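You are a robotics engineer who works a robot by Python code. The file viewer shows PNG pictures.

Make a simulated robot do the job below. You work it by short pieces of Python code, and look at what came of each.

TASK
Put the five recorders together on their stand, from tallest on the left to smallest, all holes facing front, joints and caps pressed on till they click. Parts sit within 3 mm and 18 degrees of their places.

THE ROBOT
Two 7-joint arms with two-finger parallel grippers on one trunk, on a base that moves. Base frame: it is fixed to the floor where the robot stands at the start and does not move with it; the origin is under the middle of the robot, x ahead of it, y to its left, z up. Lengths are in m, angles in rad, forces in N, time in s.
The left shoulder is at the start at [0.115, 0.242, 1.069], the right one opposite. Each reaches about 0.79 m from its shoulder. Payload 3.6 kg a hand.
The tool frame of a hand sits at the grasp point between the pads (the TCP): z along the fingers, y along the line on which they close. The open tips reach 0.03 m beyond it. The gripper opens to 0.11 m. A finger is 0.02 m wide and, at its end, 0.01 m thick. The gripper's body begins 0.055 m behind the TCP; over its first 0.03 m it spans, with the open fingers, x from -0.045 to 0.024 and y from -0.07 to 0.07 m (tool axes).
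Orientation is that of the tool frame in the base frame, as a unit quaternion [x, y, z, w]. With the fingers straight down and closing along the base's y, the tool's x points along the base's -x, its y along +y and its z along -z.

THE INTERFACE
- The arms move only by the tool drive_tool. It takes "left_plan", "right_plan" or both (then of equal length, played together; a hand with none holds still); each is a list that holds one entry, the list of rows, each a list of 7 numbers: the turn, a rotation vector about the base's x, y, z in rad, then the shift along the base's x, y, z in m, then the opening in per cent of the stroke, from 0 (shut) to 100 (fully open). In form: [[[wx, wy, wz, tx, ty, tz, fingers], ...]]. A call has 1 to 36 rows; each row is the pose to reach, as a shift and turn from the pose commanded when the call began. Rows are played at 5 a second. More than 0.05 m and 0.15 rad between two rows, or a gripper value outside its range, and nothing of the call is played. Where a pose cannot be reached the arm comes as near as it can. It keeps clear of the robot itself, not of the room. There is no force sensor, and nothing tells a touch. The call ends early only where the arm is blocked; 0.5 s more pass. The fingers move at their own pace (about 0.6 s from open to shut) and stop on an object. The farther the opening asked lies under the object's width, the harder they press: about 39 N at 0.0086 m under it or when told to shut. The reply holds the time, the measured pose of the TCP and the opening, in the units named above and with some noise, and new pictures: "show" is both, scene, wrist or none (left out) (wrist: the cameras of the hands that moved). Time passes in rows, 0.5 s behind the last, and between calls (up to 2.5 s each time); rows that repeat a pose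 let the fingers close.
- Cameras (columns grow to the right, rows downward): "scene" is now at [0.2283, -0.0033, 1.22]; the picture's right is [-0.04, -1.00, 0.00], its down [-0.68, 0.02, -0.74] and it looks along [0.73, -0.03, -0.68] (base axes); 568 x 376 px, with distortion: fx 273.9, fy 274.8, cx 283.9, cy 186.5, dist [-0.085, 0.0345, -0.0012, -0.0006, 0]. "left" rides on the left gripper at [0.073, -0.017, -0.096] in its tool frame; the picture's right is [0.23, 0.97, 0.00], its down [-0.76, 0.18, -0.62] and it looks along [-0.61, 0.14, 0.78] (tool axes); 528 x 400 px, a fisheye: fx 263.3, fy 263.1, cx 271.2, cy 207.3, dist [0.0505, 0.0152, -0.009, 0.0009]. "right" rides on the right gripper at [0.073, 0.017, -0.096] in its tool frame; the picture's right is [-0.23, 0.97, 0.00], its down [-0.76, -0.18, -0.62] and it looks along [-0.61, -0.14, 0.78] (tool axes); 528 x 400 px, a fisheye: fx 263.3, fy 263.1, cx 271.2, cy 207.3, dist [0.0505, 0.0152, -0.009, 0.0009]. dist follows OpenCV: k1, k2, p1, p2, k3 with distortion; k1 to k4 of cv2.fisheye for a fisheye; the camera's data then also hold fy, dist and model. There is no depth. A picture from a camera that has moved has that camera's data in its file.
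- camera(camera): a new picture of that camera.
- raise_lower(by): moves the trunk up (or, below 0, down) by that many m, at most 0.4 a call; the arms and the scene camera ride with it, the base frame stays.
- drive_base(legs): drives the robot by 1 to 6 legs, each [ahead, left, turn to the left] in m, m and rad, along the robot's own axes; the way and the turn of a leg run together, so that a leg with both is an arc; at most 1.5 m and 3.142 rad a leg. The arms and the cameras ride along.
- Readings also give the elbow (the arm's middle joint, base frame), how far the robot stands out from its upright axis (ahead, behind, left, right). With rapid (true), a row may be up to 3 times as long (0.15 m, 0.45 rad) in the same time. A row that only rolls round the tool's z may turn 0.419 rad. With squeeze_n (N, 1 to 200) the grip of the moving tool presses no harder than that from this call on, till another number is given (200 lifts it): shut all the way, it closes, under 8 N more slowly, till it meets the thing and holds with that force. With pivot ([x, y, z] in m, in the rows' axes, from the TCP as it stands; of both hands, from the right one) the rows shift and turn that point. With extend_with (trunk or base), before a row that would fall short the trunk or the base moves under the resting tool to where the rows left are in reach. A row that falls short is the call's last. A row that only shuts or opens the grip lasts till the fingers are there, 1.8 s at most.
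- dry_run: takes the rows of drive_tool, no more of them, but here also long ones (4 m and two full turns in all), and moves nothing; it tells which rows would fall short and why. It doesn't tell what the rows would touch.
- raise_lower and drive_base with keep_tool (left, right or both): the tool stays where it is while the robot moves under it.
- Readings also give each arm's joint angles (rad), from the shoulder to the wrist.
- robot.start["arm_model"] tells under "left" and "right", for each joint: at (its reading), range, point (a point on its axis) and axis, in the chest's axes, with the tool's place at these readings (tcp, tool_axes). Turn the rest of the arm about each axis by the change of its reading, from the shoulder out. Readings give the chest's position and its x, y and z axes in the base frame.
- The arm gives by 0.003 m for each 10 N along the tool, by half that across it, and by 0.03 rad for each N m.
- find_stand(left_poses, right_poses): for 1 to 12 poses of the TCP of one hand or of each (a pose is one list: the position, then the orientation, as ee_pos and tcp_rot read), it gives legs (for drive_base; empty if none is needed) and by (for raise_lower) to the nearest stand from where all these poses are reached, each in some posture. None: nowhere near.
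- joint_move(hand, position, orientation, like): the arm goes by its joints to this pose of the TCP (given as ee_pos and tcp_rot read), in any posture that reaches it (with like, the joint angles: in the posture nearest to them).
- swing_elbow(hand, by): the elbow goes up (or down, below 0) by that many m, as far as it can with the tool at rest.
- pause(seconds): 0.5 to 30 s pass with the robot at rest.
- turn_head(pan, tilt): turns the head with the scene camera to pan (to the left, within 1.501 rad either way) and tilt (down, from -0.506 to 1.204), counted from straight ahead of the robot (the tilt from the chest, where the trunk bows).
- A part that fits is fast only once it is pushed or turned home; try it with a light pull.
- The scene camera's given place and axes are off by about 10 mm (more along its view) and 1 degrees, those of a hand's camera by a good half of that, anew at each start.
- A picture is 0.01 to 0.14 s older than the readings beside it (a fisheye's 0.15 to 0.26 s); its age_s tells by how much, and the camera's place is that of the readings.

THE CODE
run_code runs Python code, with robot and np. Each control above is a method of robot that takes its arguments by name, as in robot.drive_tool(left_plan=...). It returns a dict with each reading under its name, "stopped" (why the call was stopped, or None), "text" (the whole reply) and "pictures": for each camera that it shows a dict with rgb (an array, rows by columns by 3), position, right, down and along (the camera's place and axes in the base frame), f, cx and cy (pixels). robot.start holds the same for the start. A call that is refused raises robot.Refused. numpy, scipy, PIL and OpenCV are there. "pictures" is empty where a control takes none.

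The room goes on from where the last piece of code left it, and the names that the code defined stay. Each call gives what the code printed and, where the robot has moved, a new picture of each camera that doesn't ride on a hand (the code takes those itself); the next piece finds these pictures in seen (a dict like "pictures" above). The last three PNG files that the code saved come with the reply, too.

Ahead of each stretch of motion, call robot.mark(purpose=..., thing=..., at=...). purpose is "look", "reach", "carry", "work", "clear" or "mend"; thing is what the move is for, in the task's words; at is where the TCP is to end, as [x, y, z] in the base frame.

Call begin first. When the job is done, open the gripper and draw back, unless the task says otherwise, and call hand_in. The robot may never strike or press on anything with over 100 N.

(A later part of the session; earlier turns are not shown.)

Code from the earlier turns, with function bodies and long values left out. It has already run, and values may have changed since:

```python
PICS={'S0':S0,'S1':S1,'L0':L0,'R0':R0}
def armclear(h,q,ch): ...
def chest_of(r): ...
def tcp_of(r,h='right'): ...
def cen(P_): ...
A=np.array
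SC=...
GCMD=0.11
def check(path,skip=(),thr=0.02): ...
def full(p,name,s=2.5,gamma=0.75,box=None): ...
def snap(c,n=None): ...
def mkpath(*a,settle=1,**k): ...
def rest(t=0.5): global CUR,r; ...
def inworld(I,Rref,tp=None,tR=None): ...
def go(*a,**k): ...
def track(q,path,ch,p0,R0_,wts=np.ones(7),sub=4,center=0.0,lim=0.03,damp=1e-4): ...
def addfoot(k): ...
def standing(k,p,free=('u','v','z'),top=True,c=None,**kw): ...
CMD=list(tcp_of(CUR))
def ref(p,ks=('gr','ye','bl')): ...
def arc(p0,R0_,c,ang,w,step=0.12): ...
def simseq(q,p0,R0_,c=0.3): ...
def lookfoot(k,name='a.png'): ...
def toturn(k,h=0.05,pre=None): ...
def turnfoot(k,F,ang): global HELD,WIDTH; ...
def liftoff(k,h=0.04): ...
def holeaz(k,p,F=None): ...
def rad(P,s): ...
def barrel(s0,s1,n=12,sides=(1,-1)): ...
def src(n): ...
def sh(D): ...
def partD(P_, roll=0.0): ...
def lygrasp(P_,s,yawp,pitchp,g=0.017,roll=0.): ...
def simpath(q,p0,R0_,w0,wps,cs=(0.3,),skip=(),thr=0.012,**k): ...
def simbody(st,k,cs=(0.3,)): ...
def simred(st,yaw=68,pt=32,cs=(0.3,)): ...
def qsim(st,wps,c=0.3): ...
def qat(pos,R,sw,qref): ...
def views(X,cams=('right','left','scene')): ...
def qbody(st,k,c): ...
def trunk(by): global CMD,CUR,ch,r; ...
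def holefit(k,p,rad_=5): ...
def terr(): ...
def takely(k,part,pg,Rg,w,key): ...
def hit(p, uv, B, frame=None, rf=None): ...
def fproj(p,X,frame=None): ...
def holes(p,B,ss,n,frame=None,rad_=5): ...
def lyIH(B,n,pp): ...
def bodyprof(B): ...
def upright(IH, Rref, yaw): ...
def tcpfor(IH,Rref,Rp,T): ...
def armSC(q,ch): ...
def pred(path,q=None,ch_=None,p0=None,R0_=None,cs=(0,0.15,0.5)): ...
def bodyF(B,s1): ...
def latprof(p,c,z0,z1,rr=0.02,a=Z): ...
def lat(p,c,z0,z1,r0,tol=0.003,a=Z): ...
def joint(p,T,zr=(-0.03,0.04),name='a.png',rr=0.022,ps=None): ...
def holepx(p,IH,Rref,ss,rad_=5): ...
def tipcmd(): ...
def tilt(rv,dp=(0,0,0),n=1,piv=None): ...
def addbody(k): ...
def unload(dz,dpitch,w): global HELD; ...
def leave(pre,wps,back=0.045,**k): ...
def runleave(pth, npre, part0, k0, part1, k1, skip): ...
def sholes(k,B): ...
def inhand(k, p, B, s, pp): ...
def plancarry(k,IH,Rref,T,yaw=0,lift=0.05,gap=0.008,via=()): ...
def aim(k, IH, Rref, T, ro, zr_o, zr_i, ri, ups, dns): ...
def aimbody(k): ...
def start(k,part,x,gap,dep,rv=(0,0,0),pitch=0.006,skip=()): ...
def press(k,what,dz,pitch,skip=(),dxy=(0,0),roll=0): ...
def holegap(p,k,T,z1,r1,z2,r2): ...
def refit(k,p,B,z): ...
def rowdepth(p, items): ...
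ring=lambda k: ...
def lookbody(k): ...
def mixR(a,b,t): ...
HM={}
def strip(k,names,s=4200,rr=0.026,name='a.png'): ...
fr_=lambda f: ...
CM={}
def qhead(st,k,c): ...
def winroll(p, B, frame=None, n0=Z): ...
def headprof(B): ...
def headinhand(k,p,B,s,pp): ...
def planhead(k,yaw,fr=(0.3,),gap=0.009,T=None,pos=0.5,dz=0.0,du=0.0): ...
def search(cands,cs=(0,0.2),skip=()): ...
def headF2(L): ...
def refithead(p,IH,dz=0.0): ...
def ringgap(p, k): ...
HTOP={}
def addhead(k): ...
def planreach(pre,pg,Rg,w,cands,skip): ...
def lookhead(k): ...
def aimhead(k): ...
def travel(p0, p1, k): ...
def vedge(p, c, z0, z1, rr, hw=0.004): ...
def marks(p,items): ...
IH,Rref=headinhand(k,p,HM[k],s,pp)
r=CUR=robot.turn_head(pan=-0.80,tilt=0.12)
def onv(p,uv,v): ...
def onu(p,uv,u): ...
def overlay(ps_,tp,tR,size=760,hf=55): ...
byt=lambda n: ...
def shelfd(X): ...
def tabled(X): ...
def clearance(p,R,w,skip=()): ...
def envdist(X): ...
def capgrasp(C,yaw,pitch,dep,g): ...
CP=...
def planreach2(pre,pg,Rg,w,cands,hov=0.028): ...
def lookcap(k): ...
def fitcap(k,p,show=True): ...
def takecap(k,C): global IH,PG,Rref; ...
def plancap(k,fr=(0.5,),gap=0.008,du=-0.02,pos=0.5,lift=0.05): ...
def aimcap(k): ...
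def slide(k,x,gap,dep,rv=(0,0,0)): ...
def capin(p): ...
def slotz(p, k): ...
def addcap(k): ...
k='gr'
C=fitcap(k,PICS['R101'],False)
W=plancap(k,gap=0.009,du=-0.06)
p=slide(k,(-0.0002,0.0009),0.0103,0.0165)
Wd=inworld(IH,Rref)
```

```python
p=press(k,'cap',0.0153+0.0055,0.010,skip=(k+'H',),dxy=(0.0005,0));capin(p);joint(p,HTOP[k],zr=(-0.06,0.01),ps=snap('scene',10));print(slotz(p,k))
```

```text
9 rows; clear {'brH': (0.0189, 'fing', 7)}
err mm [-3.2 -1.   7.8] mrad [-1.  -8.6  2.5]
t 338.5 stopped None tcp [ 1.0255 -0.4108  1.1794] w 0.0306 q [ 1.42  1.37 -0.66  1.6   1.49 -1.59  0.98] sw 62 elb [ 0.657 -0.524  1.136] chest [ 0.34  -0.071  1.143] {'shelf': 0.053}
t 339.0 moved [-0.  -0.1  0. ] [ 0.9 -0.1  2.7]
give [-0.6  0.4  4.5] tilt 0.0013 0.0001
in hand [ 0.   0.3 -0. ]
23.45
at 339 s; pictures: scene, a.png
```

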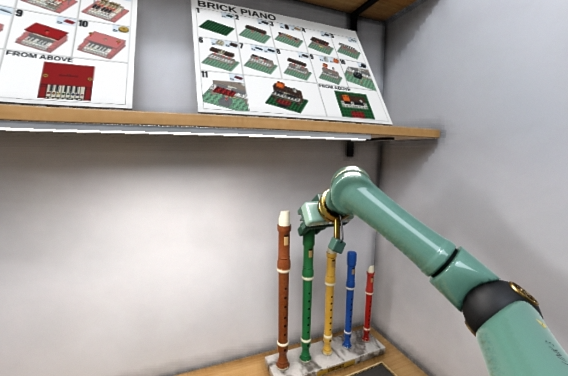

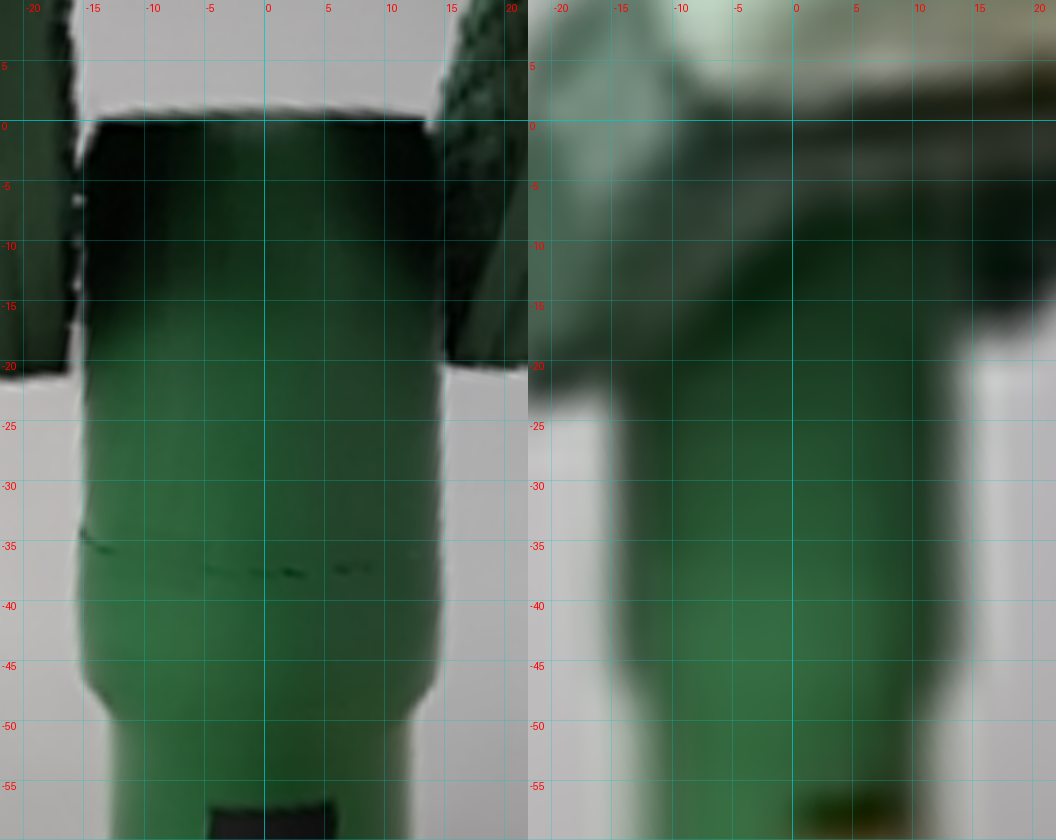

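```python
p=press(k,'cap',0.003,0.004,skip=(k+'H',),dxy=(0.0005,0));capin(p);joint(p,HTOP[k],zr=(-0.06,0.01));print(slotz(p,k))
addcap(k);old=k
for kk in ['br','ye','re']: print(kk,{a:round(float(CM[kk][a]),4) for a in ['u','v','z','H','r','rt']},CP[kk])
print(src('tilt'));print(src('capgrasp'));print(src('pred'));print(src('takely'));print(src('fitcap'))
```

```text
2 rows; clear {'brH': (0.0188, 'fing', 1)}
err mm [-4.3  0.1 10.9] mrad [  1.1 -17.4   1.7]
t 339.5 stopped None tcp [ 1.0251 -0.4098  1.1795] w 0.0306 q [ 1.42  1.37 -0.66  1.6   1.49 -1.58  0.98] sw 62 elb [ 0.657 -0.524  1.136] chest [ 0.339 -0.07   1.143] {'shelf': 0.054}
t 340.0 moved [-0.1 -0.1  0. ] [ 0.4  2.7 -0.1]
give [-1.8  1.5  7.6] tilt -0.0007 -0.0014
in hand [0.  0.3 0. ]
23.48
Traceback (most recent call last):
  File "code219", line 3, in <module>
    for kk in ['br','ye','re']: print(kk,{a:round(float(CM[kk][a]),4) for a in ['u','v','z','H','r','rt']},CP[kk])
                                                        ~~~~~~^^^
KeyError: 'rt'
at 340 s; pictures: scene, a.png
```

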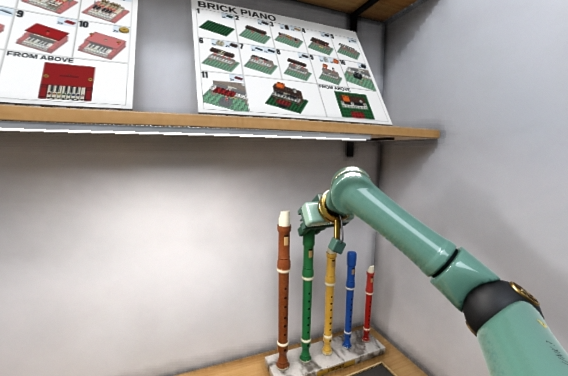

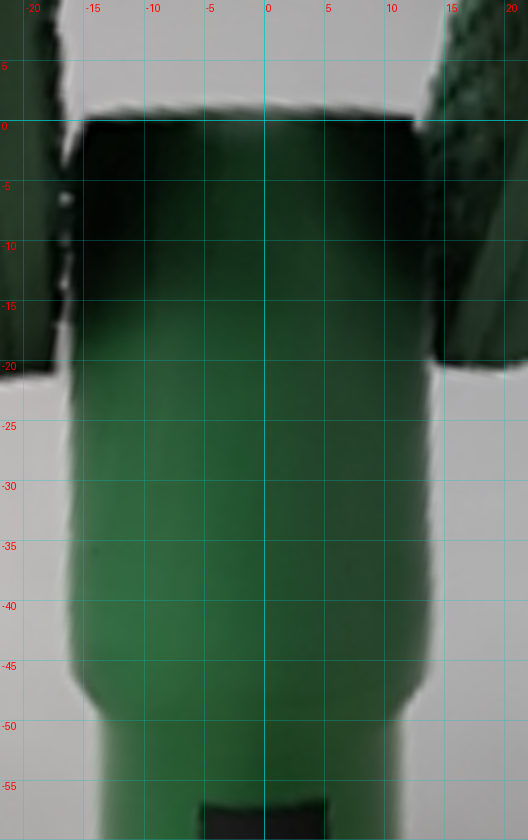

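```python
for kk in ['br','ye','re','gr']: print(kk,{a:round(float(b),4) for a,b in CM[kk].items() if not a.startswith('_') and np.isscalar(b) and not isinstance(b,str)},CP[kk])
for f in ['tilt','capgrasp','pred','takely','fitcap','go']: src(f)
print(old,k,list(SC.keys()))
```

```text
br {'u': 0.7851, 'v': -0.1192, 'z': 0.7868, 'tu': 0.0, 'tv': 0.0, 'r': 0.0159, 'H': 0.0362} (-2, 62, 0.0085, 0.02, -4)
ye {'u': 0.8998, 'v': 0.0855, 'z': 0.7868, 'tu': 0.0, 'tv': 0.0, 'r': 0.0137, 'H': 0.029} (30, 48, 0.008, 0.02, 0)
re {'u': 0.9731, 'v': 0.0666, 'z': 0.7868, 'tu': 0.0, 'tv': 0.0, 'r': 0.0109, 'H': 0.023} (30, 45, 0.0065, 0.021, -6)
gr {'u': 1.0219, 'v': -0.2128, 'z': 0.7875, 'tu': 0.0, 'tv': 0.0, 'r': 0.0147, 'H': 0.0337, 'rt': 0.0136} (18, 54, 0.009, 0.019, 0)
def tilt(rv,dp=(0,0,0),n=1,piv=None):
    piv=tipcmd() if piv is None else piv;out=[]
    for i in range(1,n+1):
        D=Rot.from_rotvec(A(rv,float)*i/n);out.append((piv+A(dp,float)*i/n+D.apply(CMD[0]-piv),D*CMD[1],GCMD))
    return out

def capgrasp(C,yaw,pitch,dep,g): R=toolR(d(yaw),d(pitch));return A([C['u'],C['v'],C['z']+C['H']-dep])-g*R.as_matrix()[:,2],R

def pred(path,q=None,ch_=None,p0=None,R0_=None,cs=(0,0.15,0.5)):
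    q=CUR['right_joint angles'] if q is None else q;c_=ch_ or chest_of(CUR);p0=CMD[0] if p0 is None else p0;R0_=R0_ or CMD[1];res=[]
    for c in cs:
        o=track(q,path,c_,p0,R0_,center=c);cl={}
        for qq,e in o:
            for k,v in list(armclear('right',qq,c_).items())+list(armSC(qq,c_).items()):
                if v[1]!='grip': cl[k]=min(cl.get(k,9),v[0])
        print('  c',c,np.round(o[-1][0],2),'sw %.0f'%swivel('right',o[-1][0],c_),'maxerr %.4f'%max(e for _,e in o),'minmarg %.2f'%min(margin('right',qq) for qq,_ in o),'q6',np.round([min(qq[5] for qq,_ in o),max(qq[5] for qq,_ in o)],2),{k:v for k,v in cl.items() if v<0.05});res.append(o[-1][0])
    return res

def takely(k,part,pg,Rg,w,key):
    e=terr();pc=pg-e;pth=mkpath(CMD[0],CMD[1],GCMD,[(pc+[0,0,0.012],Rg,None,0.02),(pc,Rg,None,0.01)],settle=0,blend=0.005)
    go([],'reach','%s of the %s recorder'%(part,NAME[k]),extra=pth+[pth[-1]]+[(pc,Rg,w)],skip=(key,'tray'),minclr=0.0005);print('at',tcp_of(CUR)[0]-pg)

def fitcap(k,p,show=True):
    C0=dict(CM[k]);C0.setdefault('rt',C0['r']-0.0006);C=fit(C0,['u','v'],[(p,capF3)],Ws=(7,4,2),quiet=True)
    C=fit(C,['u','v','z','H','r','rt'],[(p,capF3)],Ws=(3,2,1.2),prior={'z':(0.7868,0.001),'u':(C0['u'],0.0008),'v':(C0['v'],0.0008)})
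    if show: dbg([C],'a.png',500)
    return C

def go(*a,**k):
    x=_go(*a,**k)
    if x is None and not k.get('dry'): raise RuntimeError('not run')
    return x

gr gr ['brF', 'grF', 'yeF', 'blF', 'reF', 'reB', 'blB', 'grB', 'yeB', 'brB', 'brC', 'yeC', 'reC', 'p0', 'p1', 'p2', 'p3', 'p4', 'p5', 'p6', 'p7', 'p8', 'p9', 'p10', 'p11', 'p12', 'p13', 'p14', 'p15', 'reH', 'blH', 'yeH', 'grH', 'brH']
at 340 s; pictures: none, as the robot has not moved
```

```python
k='br';CM[k]['H']=0.0372;yaw,pt,dep,g,yp=CP[k];pg,Rg=capgrasp(CM[k],yaw,pt,dep,g);wo=2*CM[k]['r']+0.014
print(pg,CMD[0],tcp_of(CUR)[0])
pre=unload(0.0065,0.012,2*0.0147+0.014)
P_=planreach2(pre,pg,Rg,wo,[((0.87,-0.27,1.05),0.5),((0.88,-0.22,1.02),0.5),((0.85,-0.2,1.05),0.6)])
for pth in P_: go([],extra=pth,dry=True,skip=(old+'H',))
print(check([(pg,Rg,wo)],thr=0.03))
```

```text
[ 0.7675 -0.1185  0.8249] [ 1.0294 -0.4099  1.1686] [ 1.025  -0.4098  1.1795]
(0.87, -0.27, 1.05) 0.5 17 {'brC': (0.0094, 'fing', 12)}
  c 0 [ 0.94  0.75 -1.5   2.34  0.81 -2.61  2.81] sw 69 maxerr 0.0277 minmarg 0.05 q6 [-2.67 -1.54] {'shelf': 0.048}
  c 0.2 [ 0.7   0.71 -1.26  2.34  0.57 -2.48  2.52] sw 58 maxerr 0.0277 minmarg 0.05 q6 [-2.58 -1.53] {'shelf': 0.048}
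(0.88, -0.22, 1.02) 0.5 18 {'brC': (0.0094, 'fing', 13)}
  c 0 [ 0.82  0.74 -1.38  2.34  0.69 -2.55  2.67] sw 64 maxerr 0.0042 minmarg 0.04 q6 [-2.61 -1.57] {'shelf': 0.048}
  c 0.2 [ 0.6   0.68 -1.15  2.34  0.45 -2.4   2.37] sw 52 maxerr 0.0042 minmarg 0.04 q6 [-2.5  -1.57] {'table': 0.047, 'shelf': 0.048}
(0.85, -0.2, 1.05) 0.6 18 {'brC': (0.0094, 'fing', 13)}
  c 0 [ 0.99  0.75 -1.56  2.34  0.87 -2.64  2.88] sw 72 maxerr 0.0179 minmarg 0.04 q6 [-2.72 -1.61] {'shelf': 0.048}
  c 0.2 [ 0.77  0.73 -1.32  2.34  0.63 -2.52  2.6 ] sw 61 maxerr 0.0179 minmarg 0.04 q6 [-2.65 -1.62] {'shelf': 0.048}
17 rows; clear {'brC': (0.0094, 'fing', 16), 'brH': (0.0126, 'fing', 1)}
right hand would fall short: row 10, 11, 12, 13, 14, 15, 16, 17 (row 10: joint 4 at its end (1 is at the shoulder); short by 0.005 m and 0.0 rad; another posture of the arm reaches the last pose; with extend_with the robot looks for a place from which the rows are in reach)
18 rows; clear {'brC': (0.0094, 'fing', 17), 'brH': (0.0126, 'fing', 1)}
every row is in reach
18 rows; clear {'brC': (0.0094, 'fing', 17), 'brH': (0.0126, 'fing', 1)}
right hand would fall short: row 12, 13, 14, 15 (row 12: joint 4 at its end (1 is at the shoulder); short by 0.02 m and 0.0 rad; another posture of the arm reaches the last pose; with extend_with the robot looks for a place from which the rows are in reach)
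{'brC': (0.0069, 'fing', 0), 'p2': (0.0267, 'fing', 0), 'p4': (0.0086, 'fing', 0), 'p5': (0.0244, 'fing', 0), 'p8': (0.018, 'fing', 0), 'p9': (0.0238, 'fing', 0), 'p10': (0.0228, 'fing', 0), 'p11': (0.0257, 'fing', 0), 'tray': (0.0067, 'cam', 0)}
at 340 s; pictures: scene
```

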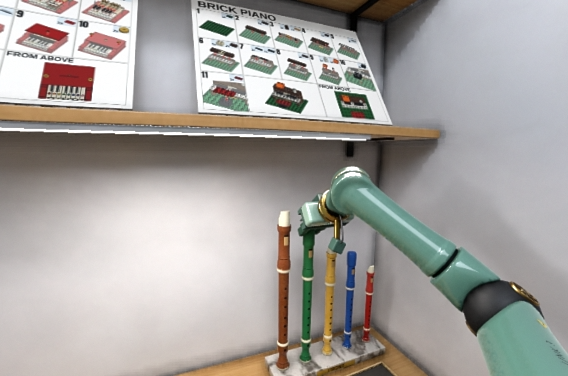

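```python
P_=[]
for m,f,off in [((0.90,-0.21,1.0),0.5,(0.012,0,0.055)),((0.89,-0.19,0.98),0.5,(0.02,0,0.055)),((0.90,-0.22,0.98),0.6,(0.025,0,0.055))]:
    pth=leave(pre,[(A(m),mixR(CMD[1],Rg,f),None),(pg+off,Rg,wo),(pg+[0,0,0.028],Rg,None)],blend=0.035);print(m,f,len(pth),check(pth[4:],thr=0.025));pred(pth+[(pg,Rg,wo)],cs=(0,0.2));P_.append(pth)
    go([],extra=pth+[(pg+[0.002,0,-0.002],Rg,wo)],dry=True,skip=(old+'H',))
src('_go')
```

```text
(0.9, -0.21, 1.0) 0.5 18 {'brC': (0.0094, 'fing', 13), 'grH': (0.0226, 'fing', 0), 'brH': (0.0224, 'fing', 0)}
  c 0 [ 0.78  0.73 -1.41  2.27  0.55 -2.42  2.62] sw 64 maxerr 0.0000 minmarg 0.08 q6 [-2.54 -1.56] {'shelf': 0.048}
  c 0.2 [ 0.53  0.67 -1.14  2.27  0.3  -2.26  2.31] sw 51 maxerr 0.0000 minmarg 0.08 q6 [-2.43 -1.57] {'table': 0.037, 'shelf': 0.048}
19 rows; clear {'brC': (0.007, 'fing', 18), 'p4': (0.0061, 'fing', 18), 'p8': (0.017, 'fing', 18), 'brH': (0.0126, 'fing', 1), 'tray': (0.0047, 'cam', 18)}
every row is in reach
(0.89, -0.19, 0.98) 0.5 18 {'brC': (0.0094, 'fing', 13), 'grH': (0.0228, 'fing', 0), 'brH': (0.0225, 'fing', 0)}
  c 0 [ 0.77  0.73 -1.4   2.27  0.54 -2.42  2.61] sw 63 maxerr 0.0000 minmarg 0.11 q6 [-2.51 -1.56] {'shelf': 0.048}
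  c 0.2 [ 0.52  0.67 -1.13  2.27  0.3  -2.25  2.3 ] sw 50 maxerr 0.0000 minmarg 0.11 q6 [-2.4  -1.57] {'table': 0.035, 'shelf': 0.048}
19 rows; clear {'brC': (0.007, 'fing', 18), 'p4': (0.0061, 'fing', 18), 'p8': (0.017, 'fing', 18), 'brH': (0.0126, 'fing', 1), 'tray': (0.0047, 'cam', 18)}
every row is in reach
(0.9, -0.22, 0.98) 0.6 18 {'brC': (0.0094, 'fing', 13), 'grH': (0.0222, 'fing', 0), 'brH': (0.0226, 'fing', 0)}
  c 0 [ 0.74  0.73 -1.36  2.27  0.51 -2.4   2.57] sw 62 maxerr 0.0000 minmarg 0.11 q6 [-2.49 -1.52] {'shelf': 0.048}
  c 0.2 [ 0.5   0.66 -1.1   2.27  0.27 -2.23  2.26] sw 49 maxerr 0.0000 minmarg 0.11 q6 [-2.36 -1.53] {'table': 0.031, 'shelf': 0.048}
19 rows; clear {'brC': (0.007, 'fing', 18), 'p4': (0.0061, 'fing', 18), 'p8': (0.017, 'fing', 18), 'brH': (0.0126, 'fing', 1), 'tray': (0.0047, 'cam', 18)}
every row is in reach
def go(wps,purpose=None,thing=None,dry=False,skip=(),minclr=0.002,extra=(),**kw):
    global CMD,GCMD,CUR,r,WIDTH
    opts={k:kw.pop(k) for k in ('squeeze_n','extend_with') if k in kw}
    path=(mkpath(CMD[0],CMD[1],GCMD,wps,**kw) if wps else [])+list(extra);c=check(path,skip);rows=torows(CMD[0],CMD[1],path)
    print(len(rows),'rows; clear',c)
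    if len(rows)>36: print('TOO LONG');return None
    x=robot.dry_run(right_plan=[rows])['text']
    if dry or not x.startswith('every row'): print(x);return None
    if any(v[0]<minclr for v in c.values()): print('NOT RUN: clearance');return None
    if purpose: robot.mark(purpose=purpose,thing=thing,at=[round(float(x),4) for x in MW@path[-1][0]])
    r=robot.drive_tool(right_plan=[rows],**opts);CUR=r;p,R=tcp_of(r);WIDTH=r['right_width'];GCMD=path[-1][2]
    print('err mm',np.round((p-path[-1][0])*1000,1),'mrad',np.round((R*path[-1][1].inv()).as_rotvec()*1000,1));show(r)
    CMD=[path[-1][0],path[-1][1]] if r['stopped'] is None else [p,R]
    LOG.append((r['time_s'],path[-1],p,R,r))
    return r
at 340 s; pictures: scene
```

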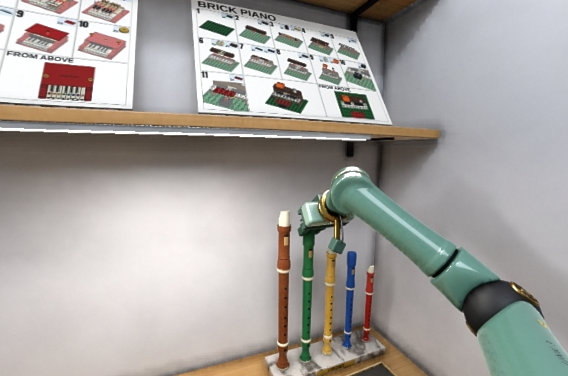

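```python
runleave(P_[1],2,'cap',old,'cap',k,(old+'H',))
rest();p=snap('right');C=fitcap(k,p);full(p,'b.png',1.8)
```

```text
2 rows; clear {'brH': (0.0126, 'fing', 1)}
err mm [-1.3 -0.7  3. ] mrad [ 0.8 -0.8  3.4]
t 341.0 stopped None tcp [ 1.0277 -0.4105  1.1779] w 0.0436 q [ 1.42  1.36 -0.66  1.6   1.49 -1.59  0.98] sw 62 elb [ 0.658 -0.527  1.135] chest [ 0.341 -0.071  1.144] {'shelf': 0.052}
16 rows; clear {'brC': (0.0094, 'fing', 15), 'brH': (0.0178, 'fing', 0)}
err mm [-2.3 -1.8  3. ] mrad [-2.5 -1.8 -0.8]
t 344.7 stopped None tcp [ 0.7652 -0.1203  0.8559] w 0.0457 q [ 0.72  0.72 -1.28  2.32  0.55 -2.46  2.53] sw 59 elb [ 0.654 -0.395  0.925] chest [ 0.342 -0.071  1.141] {'table': 0.028}
t 345.2 moved [0.2 0.  0.2] [0. 0. 0.]
u=0.7852(0.8) v=-0.1193(0.1) z=0.7888(0.3) H=0.0354(0.3) r=0.0159(0.1) rt=0.0159(0.2) [('R107', 40, 56, 0.15)]
at 345 s; pictures: scene, a.png, b.png
```

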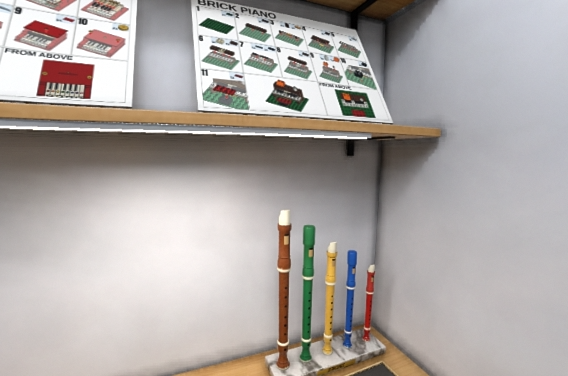

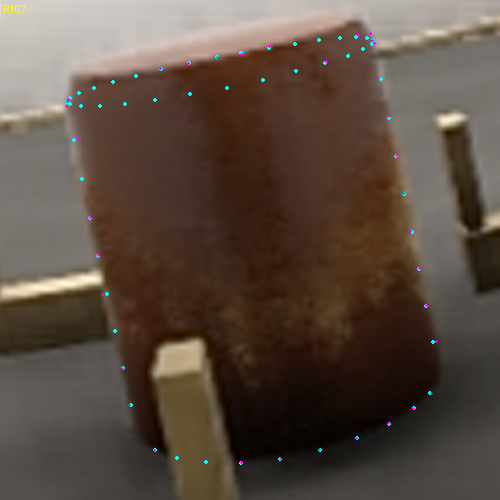

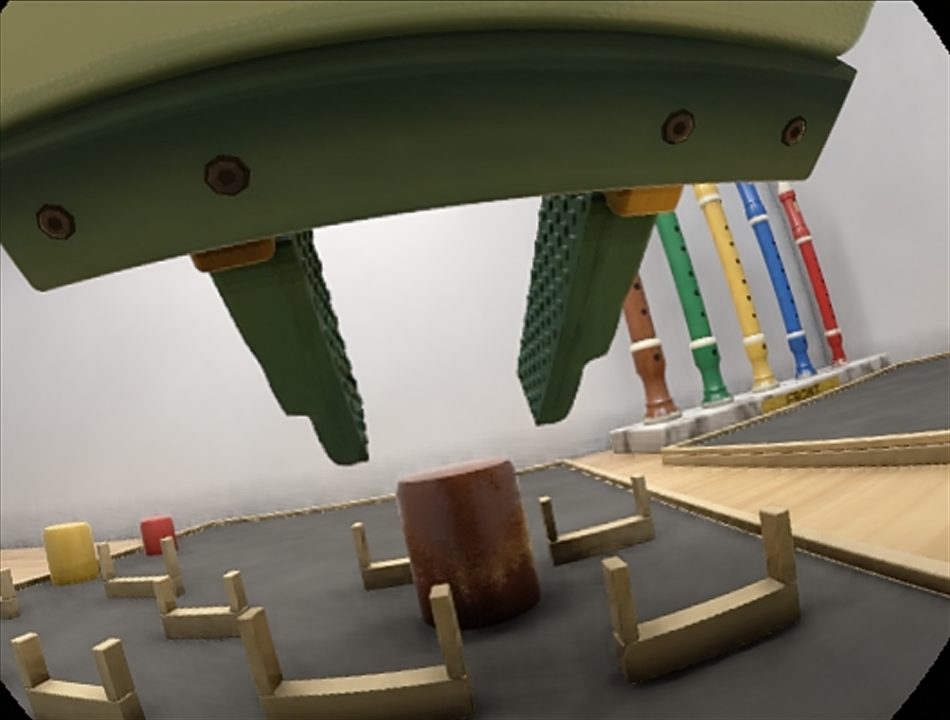

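```python
CM[k]['H']=0.0378;CM[k]['rt']=0.0148;CM[k]['z']=0.7885;C=fitcap(k,p)
q=CUR['right_joint angles'];print(armclear('right',q,chest_of(CUR)))
pg,Rg=capgrasp(C,yaw,pt,dep,g);print(pg,check([(pg,Rg,wo)],thr=0.02))
o=track(q,[(pg+[0,0,0.012],Rg,wo),(pg,Rg,wo)],chest_of(CUR),CMD[0],CMD[1],center=0.2);print(armclear('right',o[-1][0],chest_of(CUR)))
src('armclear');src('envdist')
```

```text
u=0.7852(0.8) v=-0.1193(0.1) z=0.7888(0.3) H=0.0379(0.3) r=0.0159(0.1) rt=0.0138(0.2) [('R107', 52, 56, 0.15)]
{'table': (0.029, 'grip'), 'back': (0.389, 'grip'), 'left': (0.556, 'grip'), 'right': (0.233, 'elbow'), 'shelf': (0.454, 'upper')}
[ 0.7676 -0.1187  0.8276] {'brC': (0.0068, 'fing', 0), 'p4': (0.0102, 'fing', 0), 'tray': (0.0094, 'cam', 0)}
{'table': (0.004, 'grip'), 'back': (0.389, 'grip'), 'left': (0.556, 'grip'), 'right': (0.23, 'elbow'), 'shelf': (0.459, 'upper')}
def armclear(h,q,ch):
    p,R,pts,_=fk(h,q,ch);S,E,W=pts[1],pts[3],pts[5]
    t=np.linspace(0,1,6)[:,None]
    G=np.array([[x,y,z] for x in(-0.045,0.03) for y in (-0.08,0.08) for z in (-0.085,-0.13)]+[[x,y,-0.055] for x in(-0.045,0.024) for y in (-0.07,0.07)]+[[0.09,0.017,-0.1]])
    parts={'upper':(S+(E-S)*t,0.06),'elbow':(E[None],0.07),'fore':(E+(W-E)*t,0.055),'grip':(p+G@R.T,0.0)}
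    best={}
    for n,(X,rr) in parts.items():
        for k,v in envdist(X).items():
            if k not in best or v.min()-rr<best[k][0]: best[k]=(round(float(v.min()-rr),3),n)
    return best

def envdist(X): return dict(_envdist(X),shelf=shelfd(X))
at 345 s; pictures: a.png
```

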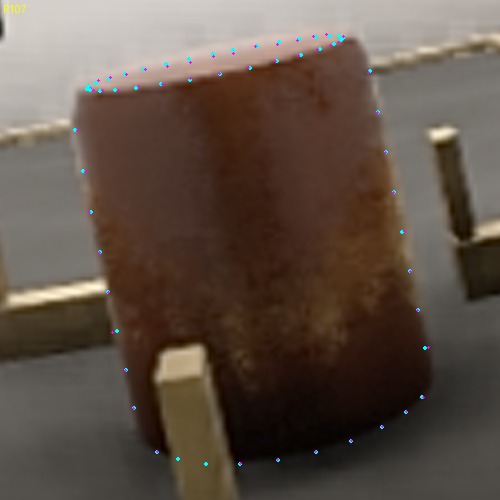

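```python
takecap(k,C)
```

```text
5 rows; clear {'p4': (0.0071, 'fing', 3), 'p8': (0.0181, 'fing', 2)}
err mm [-2.9 -0.9  1.9] mrad [-4.2 -1.5 -1.8]
t 346.7 stopped None tcp [ 0.7668 -0.1179  0.8263] w 0.0328 q [ 0.72  0.72 -1.35  2.24  0.46 -2.36  2.53] sw 61 elb [ 0.655 -0.399  0.923] chest [ 0.342 -0.071  1.14 ] {'table': 0.0}
at [-0.0008  0.0008 -0.0013]
t 347.2 moved [0.  0.1 0.1] [0. 0. 0.]
u=0.7837(0.2) v=-0.1188(0.1) z=0.7880(0.0) [('R108', 26, 36, 0.18)]
IH [ 0.017  -0.0004 -0.0384] w 0.0328 2r 0.031719876979227624
at 347 s; pictures: scene, b.png, a.png
```

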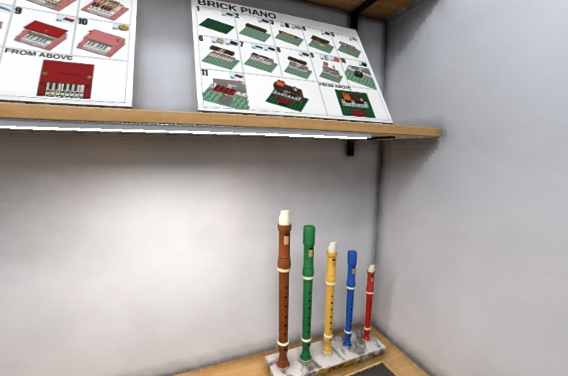

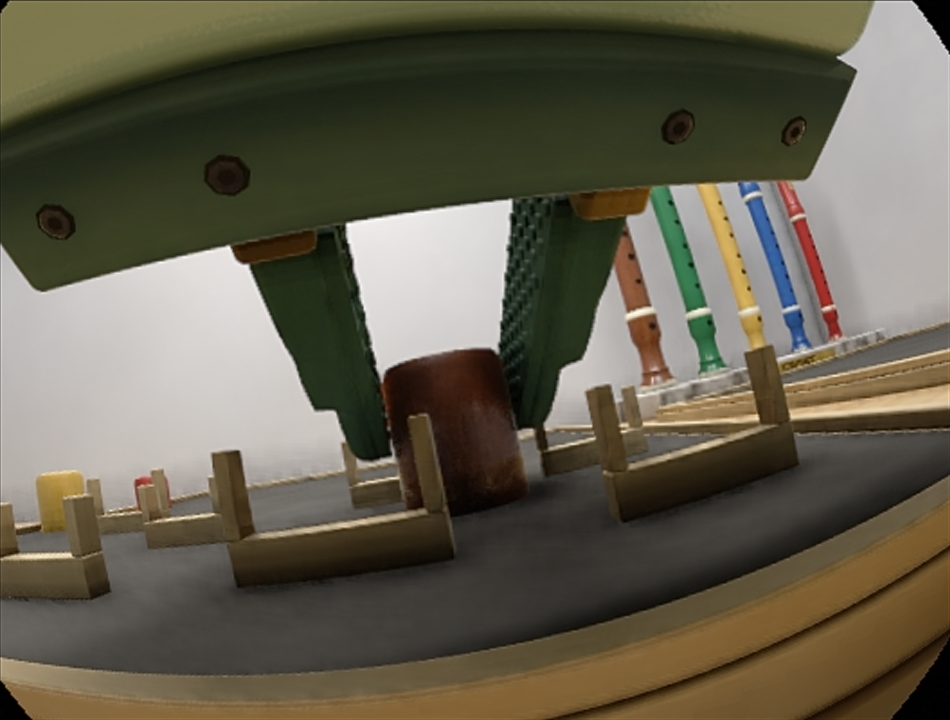

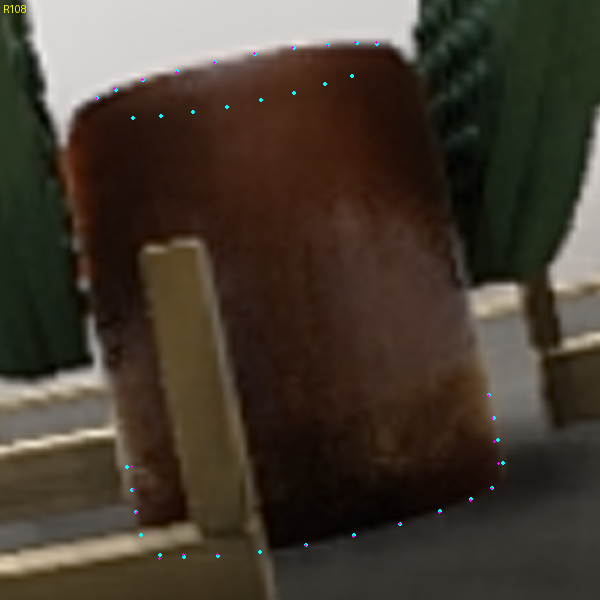

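```python
Rp=upright(IH,Rref,CP[k][4]);gap=0.006;hov=tcpfor(IH,Rref,Rp,HTOP[k]+[0.0017,0.0012,gap-0.003]);print(hov,HTOP[k])
W=[]
for m,f in [((0.89,-0.19,0.98),0.3),((0.90,-0.22,1.02),0.5),((0.89,-0.2,1.0),0.5)]:
    w_=[(CMD[0]+[0,0,0.032],CMD[1],None,0.03),(A(m),mixR(CMD[1],Rp,f),None),(hov+[-0.06,0.008,0.0],Rp,None),(hov,Rp,None,0.025)]
    pth=mkpath(CMD[0],CMD[1],GCMD,w_,settle=0,blend=0.025);print(m,f,len(pth),check(pth,thr=0.03));pred(pth,cs=(0,0.2));W.append(w_)
    go(w_,dry=True,settle=0,blend=0.025)
```

```text
[ 1.0266 -0.3409  1.2649] [ 1.0418 -0.3437  1.2235]
(0.89, -0.19, 0.98) 0.3 18 {'p2': (0.0298, 'held', 0), 'p3': (0.0129, 'held', 0), 'p4': (0.0125, 'fing', 0), 'brH': (0.0018, 'held', 16), 'shelf': (0.021, 'body', 17), 'tray': (0.012, 'held', 0)}
  c 0 [ 1.64  1.09 -0.62  1.61  1.34 -1.93  1.21] sw 49 maxerr 0.0000 minmarg 0.12 q6 [-2.44 -1.93] {}
  c 0.2 [ 1.53  0.99 -0.41  1.61  1.29 -2.05  1.17] sw 40 maxerr 0.0000 minmarg 0.12 q6 [-2.4  -2.05] {}
18 rows; clear {'p3': (0.0129, 'held', 0), 'p4': (0.0125, 'fing', 0), 'brH': (0.0018, 'held', 16), 'tray': (0.012, 'held', 0)}
every row is in reach
(0.9, -0.22, 1.02) 0.5 18 {'p2': (0.0298, 'held', 0), 'p3': (0.0129, 'held', 0), 'p4': (0.0124, 'fing', 0), 'brH': (0.0019, 'held', 16), 'shelf': (0.021, 'body', 17), 'tray': (0.0119, 'held', 0)}
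  c 0 [ 1.63  1.08 -0.6   1.61  1.34 -1.94  1.2 ] sw 49 maxerr 0.0000 minmarg 0.08 q6 [-2.44 -1.94] {}
  c 0.2 [ 1.53  0.99 -0.4   1.61  1.29 -2.05  1.17] sw 40 maxerr 0.0000 minmarg 0.08 q6 [-2.41 -2.05] {}
18 rows; clear {'p3': (0.0129, 'held', 0), 'p4': (0.0124, 'fing', 0), 'brH': (0.0019, 'held', 16), 'tray': (0.0119, 'held', 0)}
every row is in reach
(0.89, -0.2, 1.0) 0.5 18 {'p2': (0.0298, 'held', 0), 'p3': (0.0129, 'held', 0), 'p4': (0.0124, 'fing', 0), 'brH': (0.0019, 'held', 16), 'shelf': (0.021, 'body', 17), 'tray': (0.0119, 'held', 0)}
  c 0 [ 1.62  1.08 -0.59  1.61  1.34 -1.95  1.2 ] sw 48 maxerr 0.0000 minmarg 0.10 q6 [-2.44 -1.95] {}
  c 0.2 [ 1.52  0.98 -0.39  1.61  1.28 -2.05  1.16] sw 39 maxerr 0.0000 minmarg 0.10 q6 [-2.41 -2.05] {}
18 rows; clear {'p3': (0.0129, 'held', 0), 'p4': (0.0124, 'fing', 0), 'brH': (0.0019, 'held', 16), 'tray': (0.0119, 'held', 0)}
every row is in reach
at 347 s; pictures: scene
```

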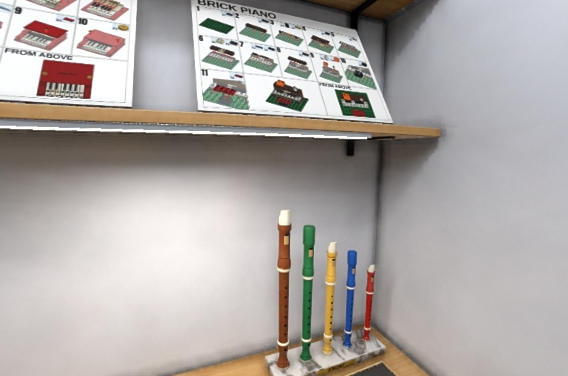

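```python
hov=hov+[0,0,0.001];w_=[(CMD[0]+[0,0,0.032],CMD[1],None,0.03),(A((0.89,-0.2,1.0)),mixR(CMD[1],Rp,0.5),None),(hov+[-0.07,0.008,0.0],Rp,None),(hov,Rp,None,0.025)]
go(w_,'carry','cap of the brown recorder',settle=0,blend=0.025)
p,ps=aimcap(k)
```

```text
18 rows; clear {'p3': (0.0129, 'held', 0), 'p4': (0.0127, 'fing', 0), 'brH': (0.0027, 'held', 16), 'tray': (0.0123, 'held', 0)}
err mm [-2.4 -0.1  1.1] mrad [-5.2 -6.1  4.7]
t 351.2 stopped None tcp [ 1.0242 -0.3411  1.267 ] w 0.0328 q [ 1.63  1.08 -0.59  1.62  1.34 -1.95  1.2 ] sw 48 elb [ 0.715 -0.458  1.136] chest [ 0.341 -0.071  1.14 ] {'shelf': 0.015}
t 351.7 moved [-0.3 -0.  -0.1] [0. 0. 0.]
u=0.0168(0.2) v=-0.0004(0.1) z=-0.0384(0.0) r=0.0159(0.1) [('R109', 28, 28, 0.14)]
in hand [-0.1  0.  -0. ]
held at [-0.0008  0.0009  0.0051] -0.0061 0.0052
hand: collar [-0.53 16.7 ] cap [-0.82 16.16]
scene: cap [-0.32 15.83] stand [[0.39, 16.41], [0.14, 13.34], [0.2, 13.34]] dirs [-0.16 -0.99] [-0.38 -0.93] shift [-1.06 -0.13] by readings [ 0.75 -0.94]
at 352 s; pictures: scene, a.png, b.png
```

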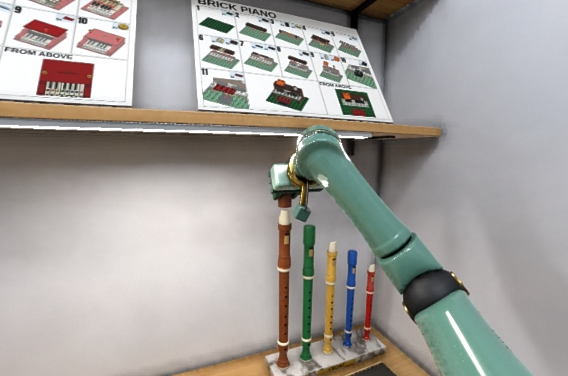

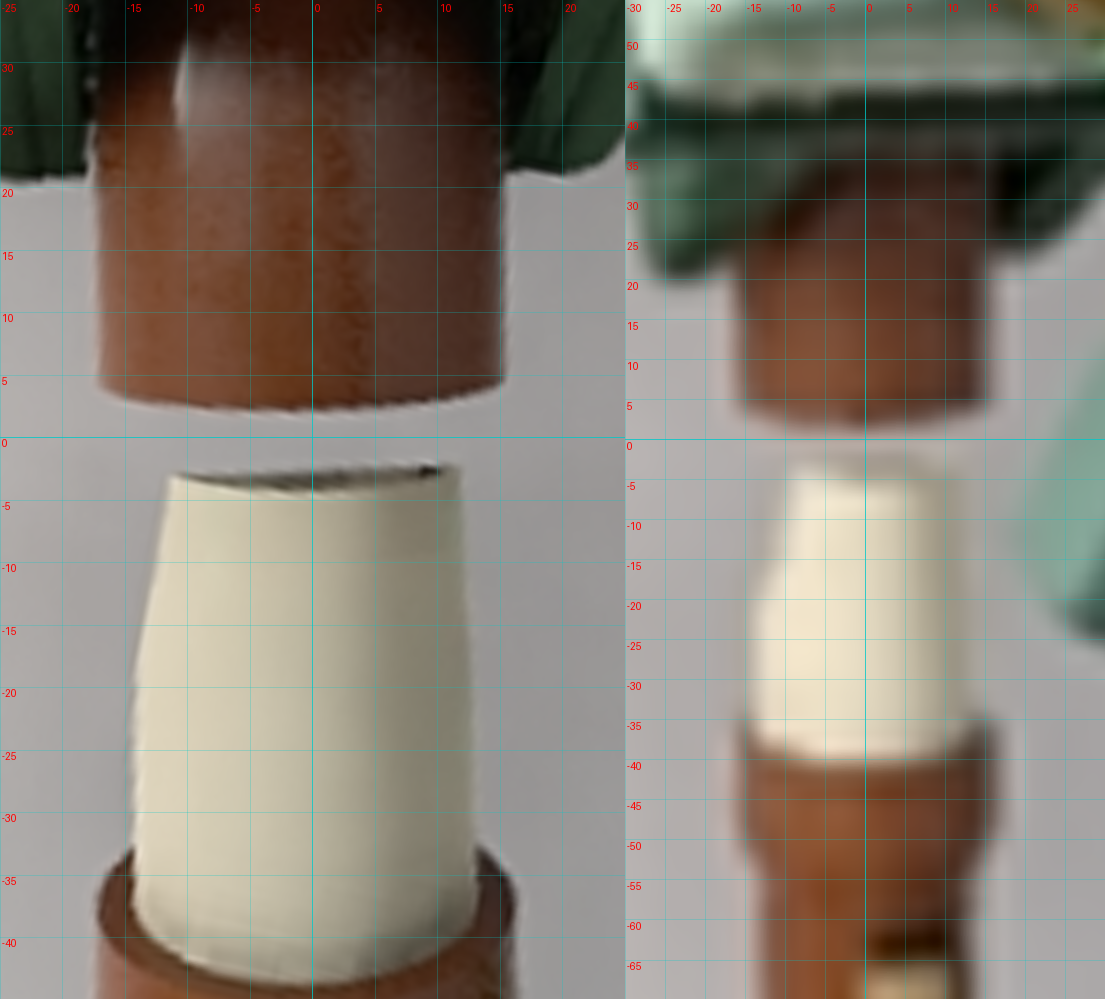

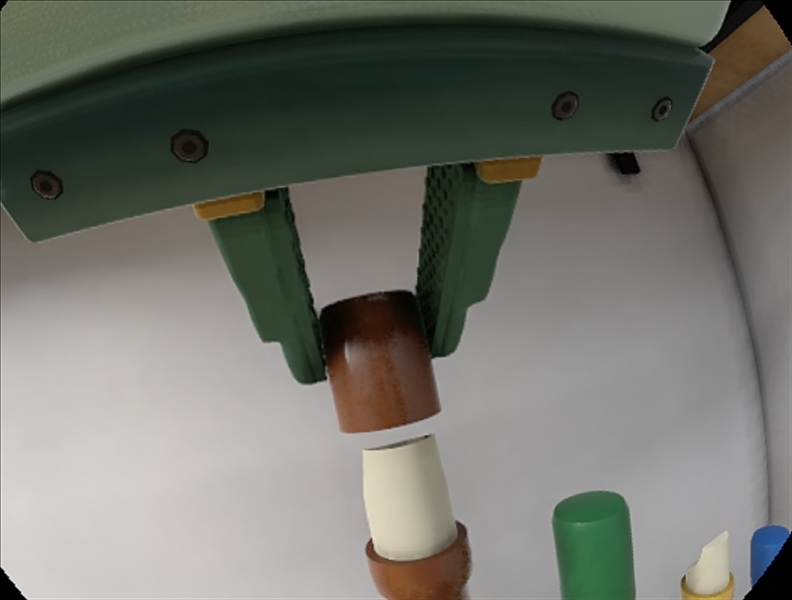

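```python
print(HM['br2']['rc'],HM['gr2']['rc'])
E0=terr();p=slide(k,(-0.0005,-0.0002),0.0051,0.018,rv=(0.004,0.004,0));joint(p,HTOP[k],zr=(-0.055,0.02),ps=snap('scene',10))
Wd=inworld(IH,Rref);print(np.round(cen(Wd)-HTOP[k],4),Wd['tu'],Wd['tv']);capin(p)
```

```text
0.017184573865343274 0.01551217024967621
7 rows; clear {}
err mm [-2.9 -1.6  2.8] mrad [-6.6 -1.5  3.1]
t 353.6 stopped None tcp [ 1.0234 -0.3429  1.2456] w 0.0328 q [ 1.56  1.12 -0.59  1.66  1.33 -1.9   1.22] sw 51 elb [ 0.71 -0.47  1.13] chest [ 0.341 -0.071  1.14 ] {'shelf': 0.034}
t 354.1 moved [ 1.  -1.2 -0.8] [ 1.7 -0.3  1. ]
give [ 0.8 -2.7  0.9]
[-0.0006 -0.002  -0.0171] 0.002202836217310977 0.0009531735423508327
in hand [ 0. -0. -0.]
at 354 s; pictures: scene, a.png
```

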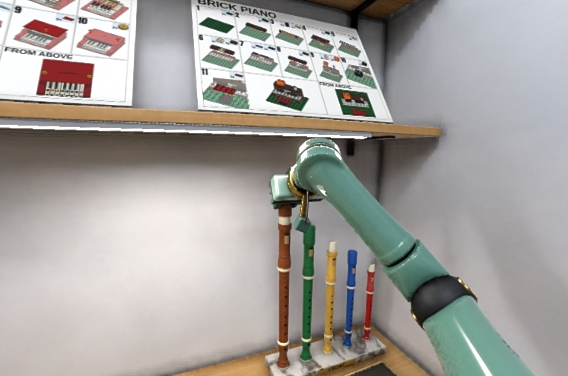

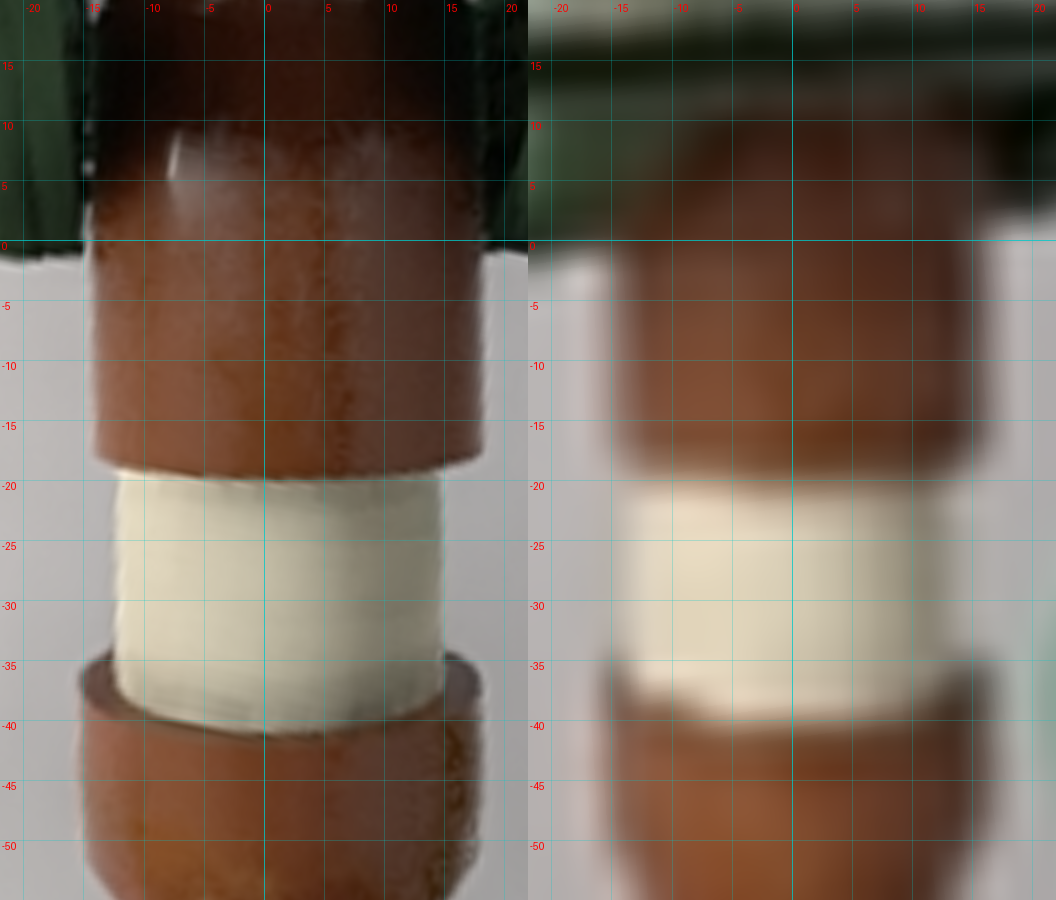

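```python
E0=terr();p=press(k,'cap',0.0188+0.007,0.012,skip=(k+'H',),dxy=(0.0008,0.0008));capin(p);joint(p,HTOP[k],zr=(-0.065,0.01),ps=snap('scene',10));print(slotz(p,k))
```

```text
11 rows; clear {}
err mm [-3.3 -1.8  9.2] mrad [ -3.7 -18.6   0.7]
t 356.8 stopped None tcp [ 1.0242 -0.3423  1.2264] w 0.0328 q [ 1.48  1.16 -0.59  1.71  1.3  -1.83  1.24] sw 54 elb [ 0.701 -0.477  1.121] chest [ 0.341 -0.07   1.14 ] {'shelf': 0.046}
t 357.3 moved [-0.1  0.   0. ] [-0.7  0.1 -2.7]
give [-1.6  1.1  7.2] tilt -0.0024 0.0004
in hand [0.  0.  0.1]
25.83
at 357 s; pictures: scene, a.png
```

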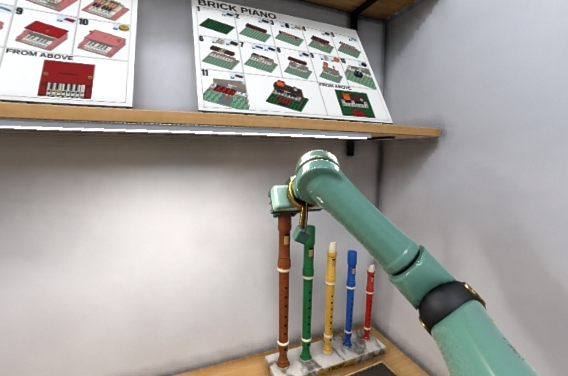

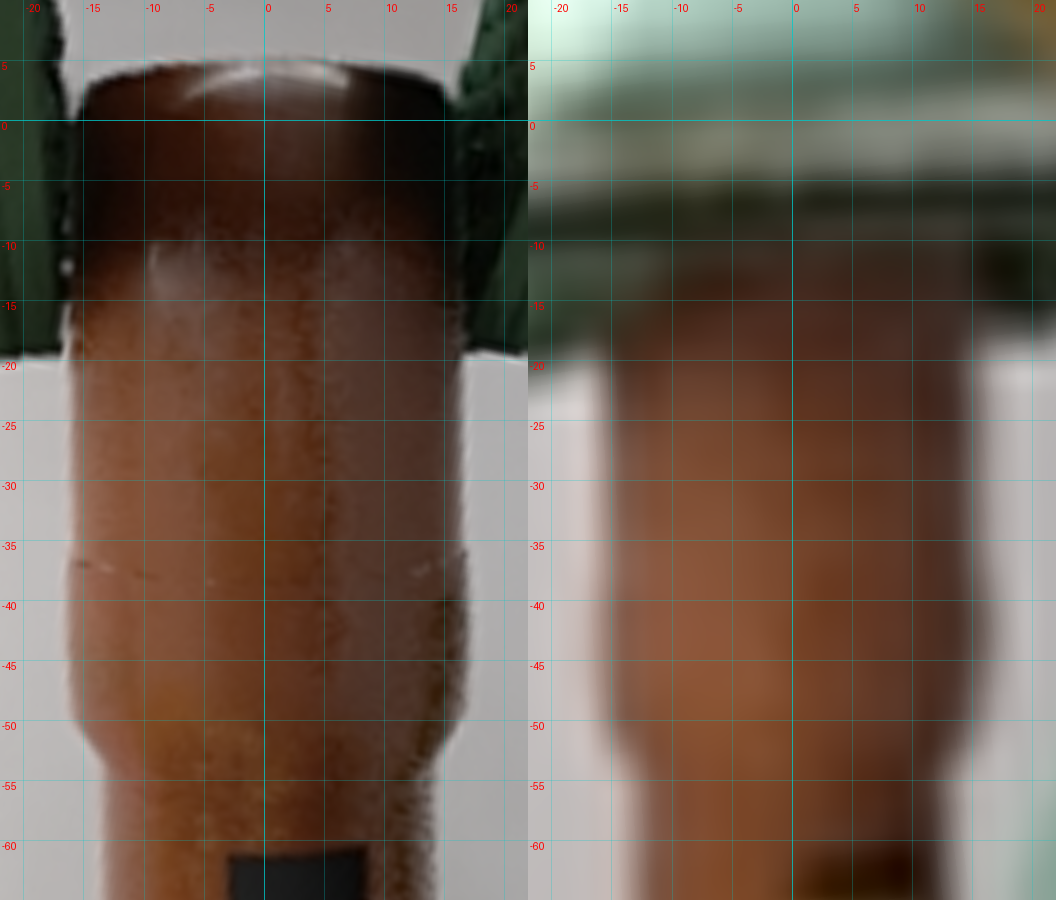

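```python
addcap(k);old=k;r_old=IH['r']
k='ye';CM[k]['H']=0.030;CM[k]['rt']=0.0122;yaw,pt,dep,g,yp=CP[k];pg,Rg=capgrasp(CM[k],yaw,pt,dep,g);wo=2*CM[k]['r']+0.014
print(pg,CMD[0],tcp_of(CUR)[0])
pre=unload(0.0065,0.012,2*r_old+0.014)
P_=planreach2(pre,pg,Rg,wo,[((0.91,-0.12,1.06),0.5),((0.90,-0.08,1.02),0.6),((0.92,-0.14,1.04),0.5)])
for pth in P_: go([],extra=pth+[(pg+[0,0,0.012],Rg,wo),(pg,Rg,wo)],dry=True,skip=(old+'H',))
```

```text
[0.887  0.0781 0.8222] [ 1.0275 -0.3405  1.2172] [ 1.0241 -0.3423  1.2264]
(0.91, -0.12, 1.06) 0.5 19 {'yeC': (0.0094, 'fing', 14), 'brH': (0.023, 'fing', 0)}
  c 0 [ 1.11  0.43 -1.19  1.68  0.71 -1.48  1.5 ] sw 62 maxerr 0.0000 minmarg 0.32 q6 [-2.04 -1.48] {'shelf': 0.041}
  c 0.2 [ 1.02  0.39 -1.06  1.68  0.67 -1.51  1.41] sw 55 maxerr 0.0000 minmarg 0.32 q6 [-2.09 -1.51] {'shelf': 0.041}
(0.9, -0.08, 1.02) 0.6 19 {'yeC': (0.0094, 'fing', 14), 'brH': (0.0225, 'fing', 0)}
  c 0 [ 1.11  0.43 -1.19  1.68  0.71 -1.48  1.5 ] sw 62 maxerr 0.0000 minmarg 0.33 q6 [-2.02 -1.48] {'shelf': 0.041}
  c 0.2 [ 1.02  0.39 -1.06  1.68  0.67 -1.51  1.41] sw 55 maxerr 0.0000 minmarg 0.33 q6 [-2.06 -1.51] {'shelf': 0.041}
(0.92, -0.14, 1.04) 0.5 19 {'yeC': (0.0094, 'fing', 14), 'brH': (0.0216, 'fing', 0)}
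  c 0 [ 1.1   0.42 -1.17  1.68  0.7  -1.48  1.49] sw 61 maxerr 0.0000 minmarg 0.32 q6 [-1.96 -1.48] {'shelf': 0.041}
  c 0.2 [ 1.    0.38 -1.04  1.68  0.66 -1.51  1.39] sw 53 maxerr 0.0000 minmarg 0.32 q6 [-1.99 -1.51] {'shelf': 0.041}
21 rows; clear {'yeC': (0.007, 'fing', 20), 'p6': (0.0165, 'cam', 20), 'p7': (0.0111, 'cam', 20), 'tray': (0.0077, 'fing', 20)}
every row is in reach
21 rows; clear {'yeC': (0.007, 'fing', 20), 'p6': (0.0165, 'cam', 20), 'p7': (0.0111, 'cam', 20), 'tray': (0.0077, 'fing', 20)}
every row is in reach
21 rows; clear {'yeC': (0.007, 'fing', 20), 'p6': (0.0165, 'cam', 20), 'p7': (0.0111, 'cam', 20), 'tray': (0.0077, 'fing', 20)}
every row is in reach
at 357 s; pictures: scene
```

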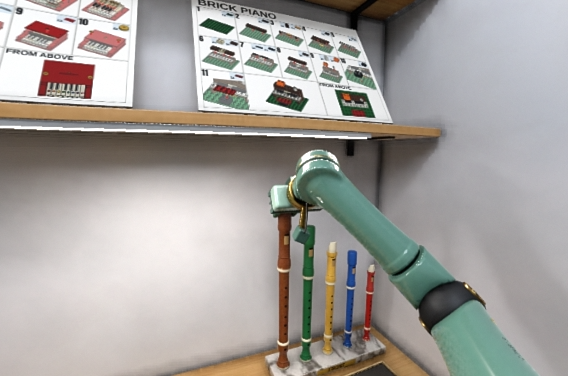

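```python
runleave(P_[0],2,'cap',old,'cap',k,(old+'H',))
rest();p=snap('right');C=fitcap(k,p);full(p,'b.png',1.8)
```

```text
2 rows; clear {}
err mm [-2.4 -0.3  2.9] mrad [-0.9 -0.8  1.8]
t 358.0 stopped None tcp [ 1.0246 -0.3408  1.2264] w 0.0457 q [ 1.49  1.15 -0.59  1.7   1.3  -1.84  1.24] sw 54 elb [ 0.705 -0.478  1.123] chest [ 0.341 -0.07   1.142] {'shelf': 0.043}
17 rows; clear {'yeC': (0.0094, 'fing', 16)}
err mm [-1.1 -1.5  2.5] mrad [ 0.  -6.4 -3. ]
t 361.9 stopped None tcp [0.8858 0.0765 0.8527] w 0.0413 q [ 1.11  0.43 -1.2   1.66  0.68 -1.46  1.5 ] sw 62 elb [ 0.718 -0.278  0.965] chest [ 0.341 -0.071  1.141] {'table': 0.06}
t 362.4 moved [-1.7  0.8 -0.4] [0. 0. 0.]
u=0.8996(0.8) v=0.0871(0.4) z=0.7867(0.5) H=0.0301(0.2) r=0.0140(0.1) rt=0.0125(0.1) [('R112', 54, 56, 0.15)]
at 362 s; pictures: scene, a.png, b.png
```

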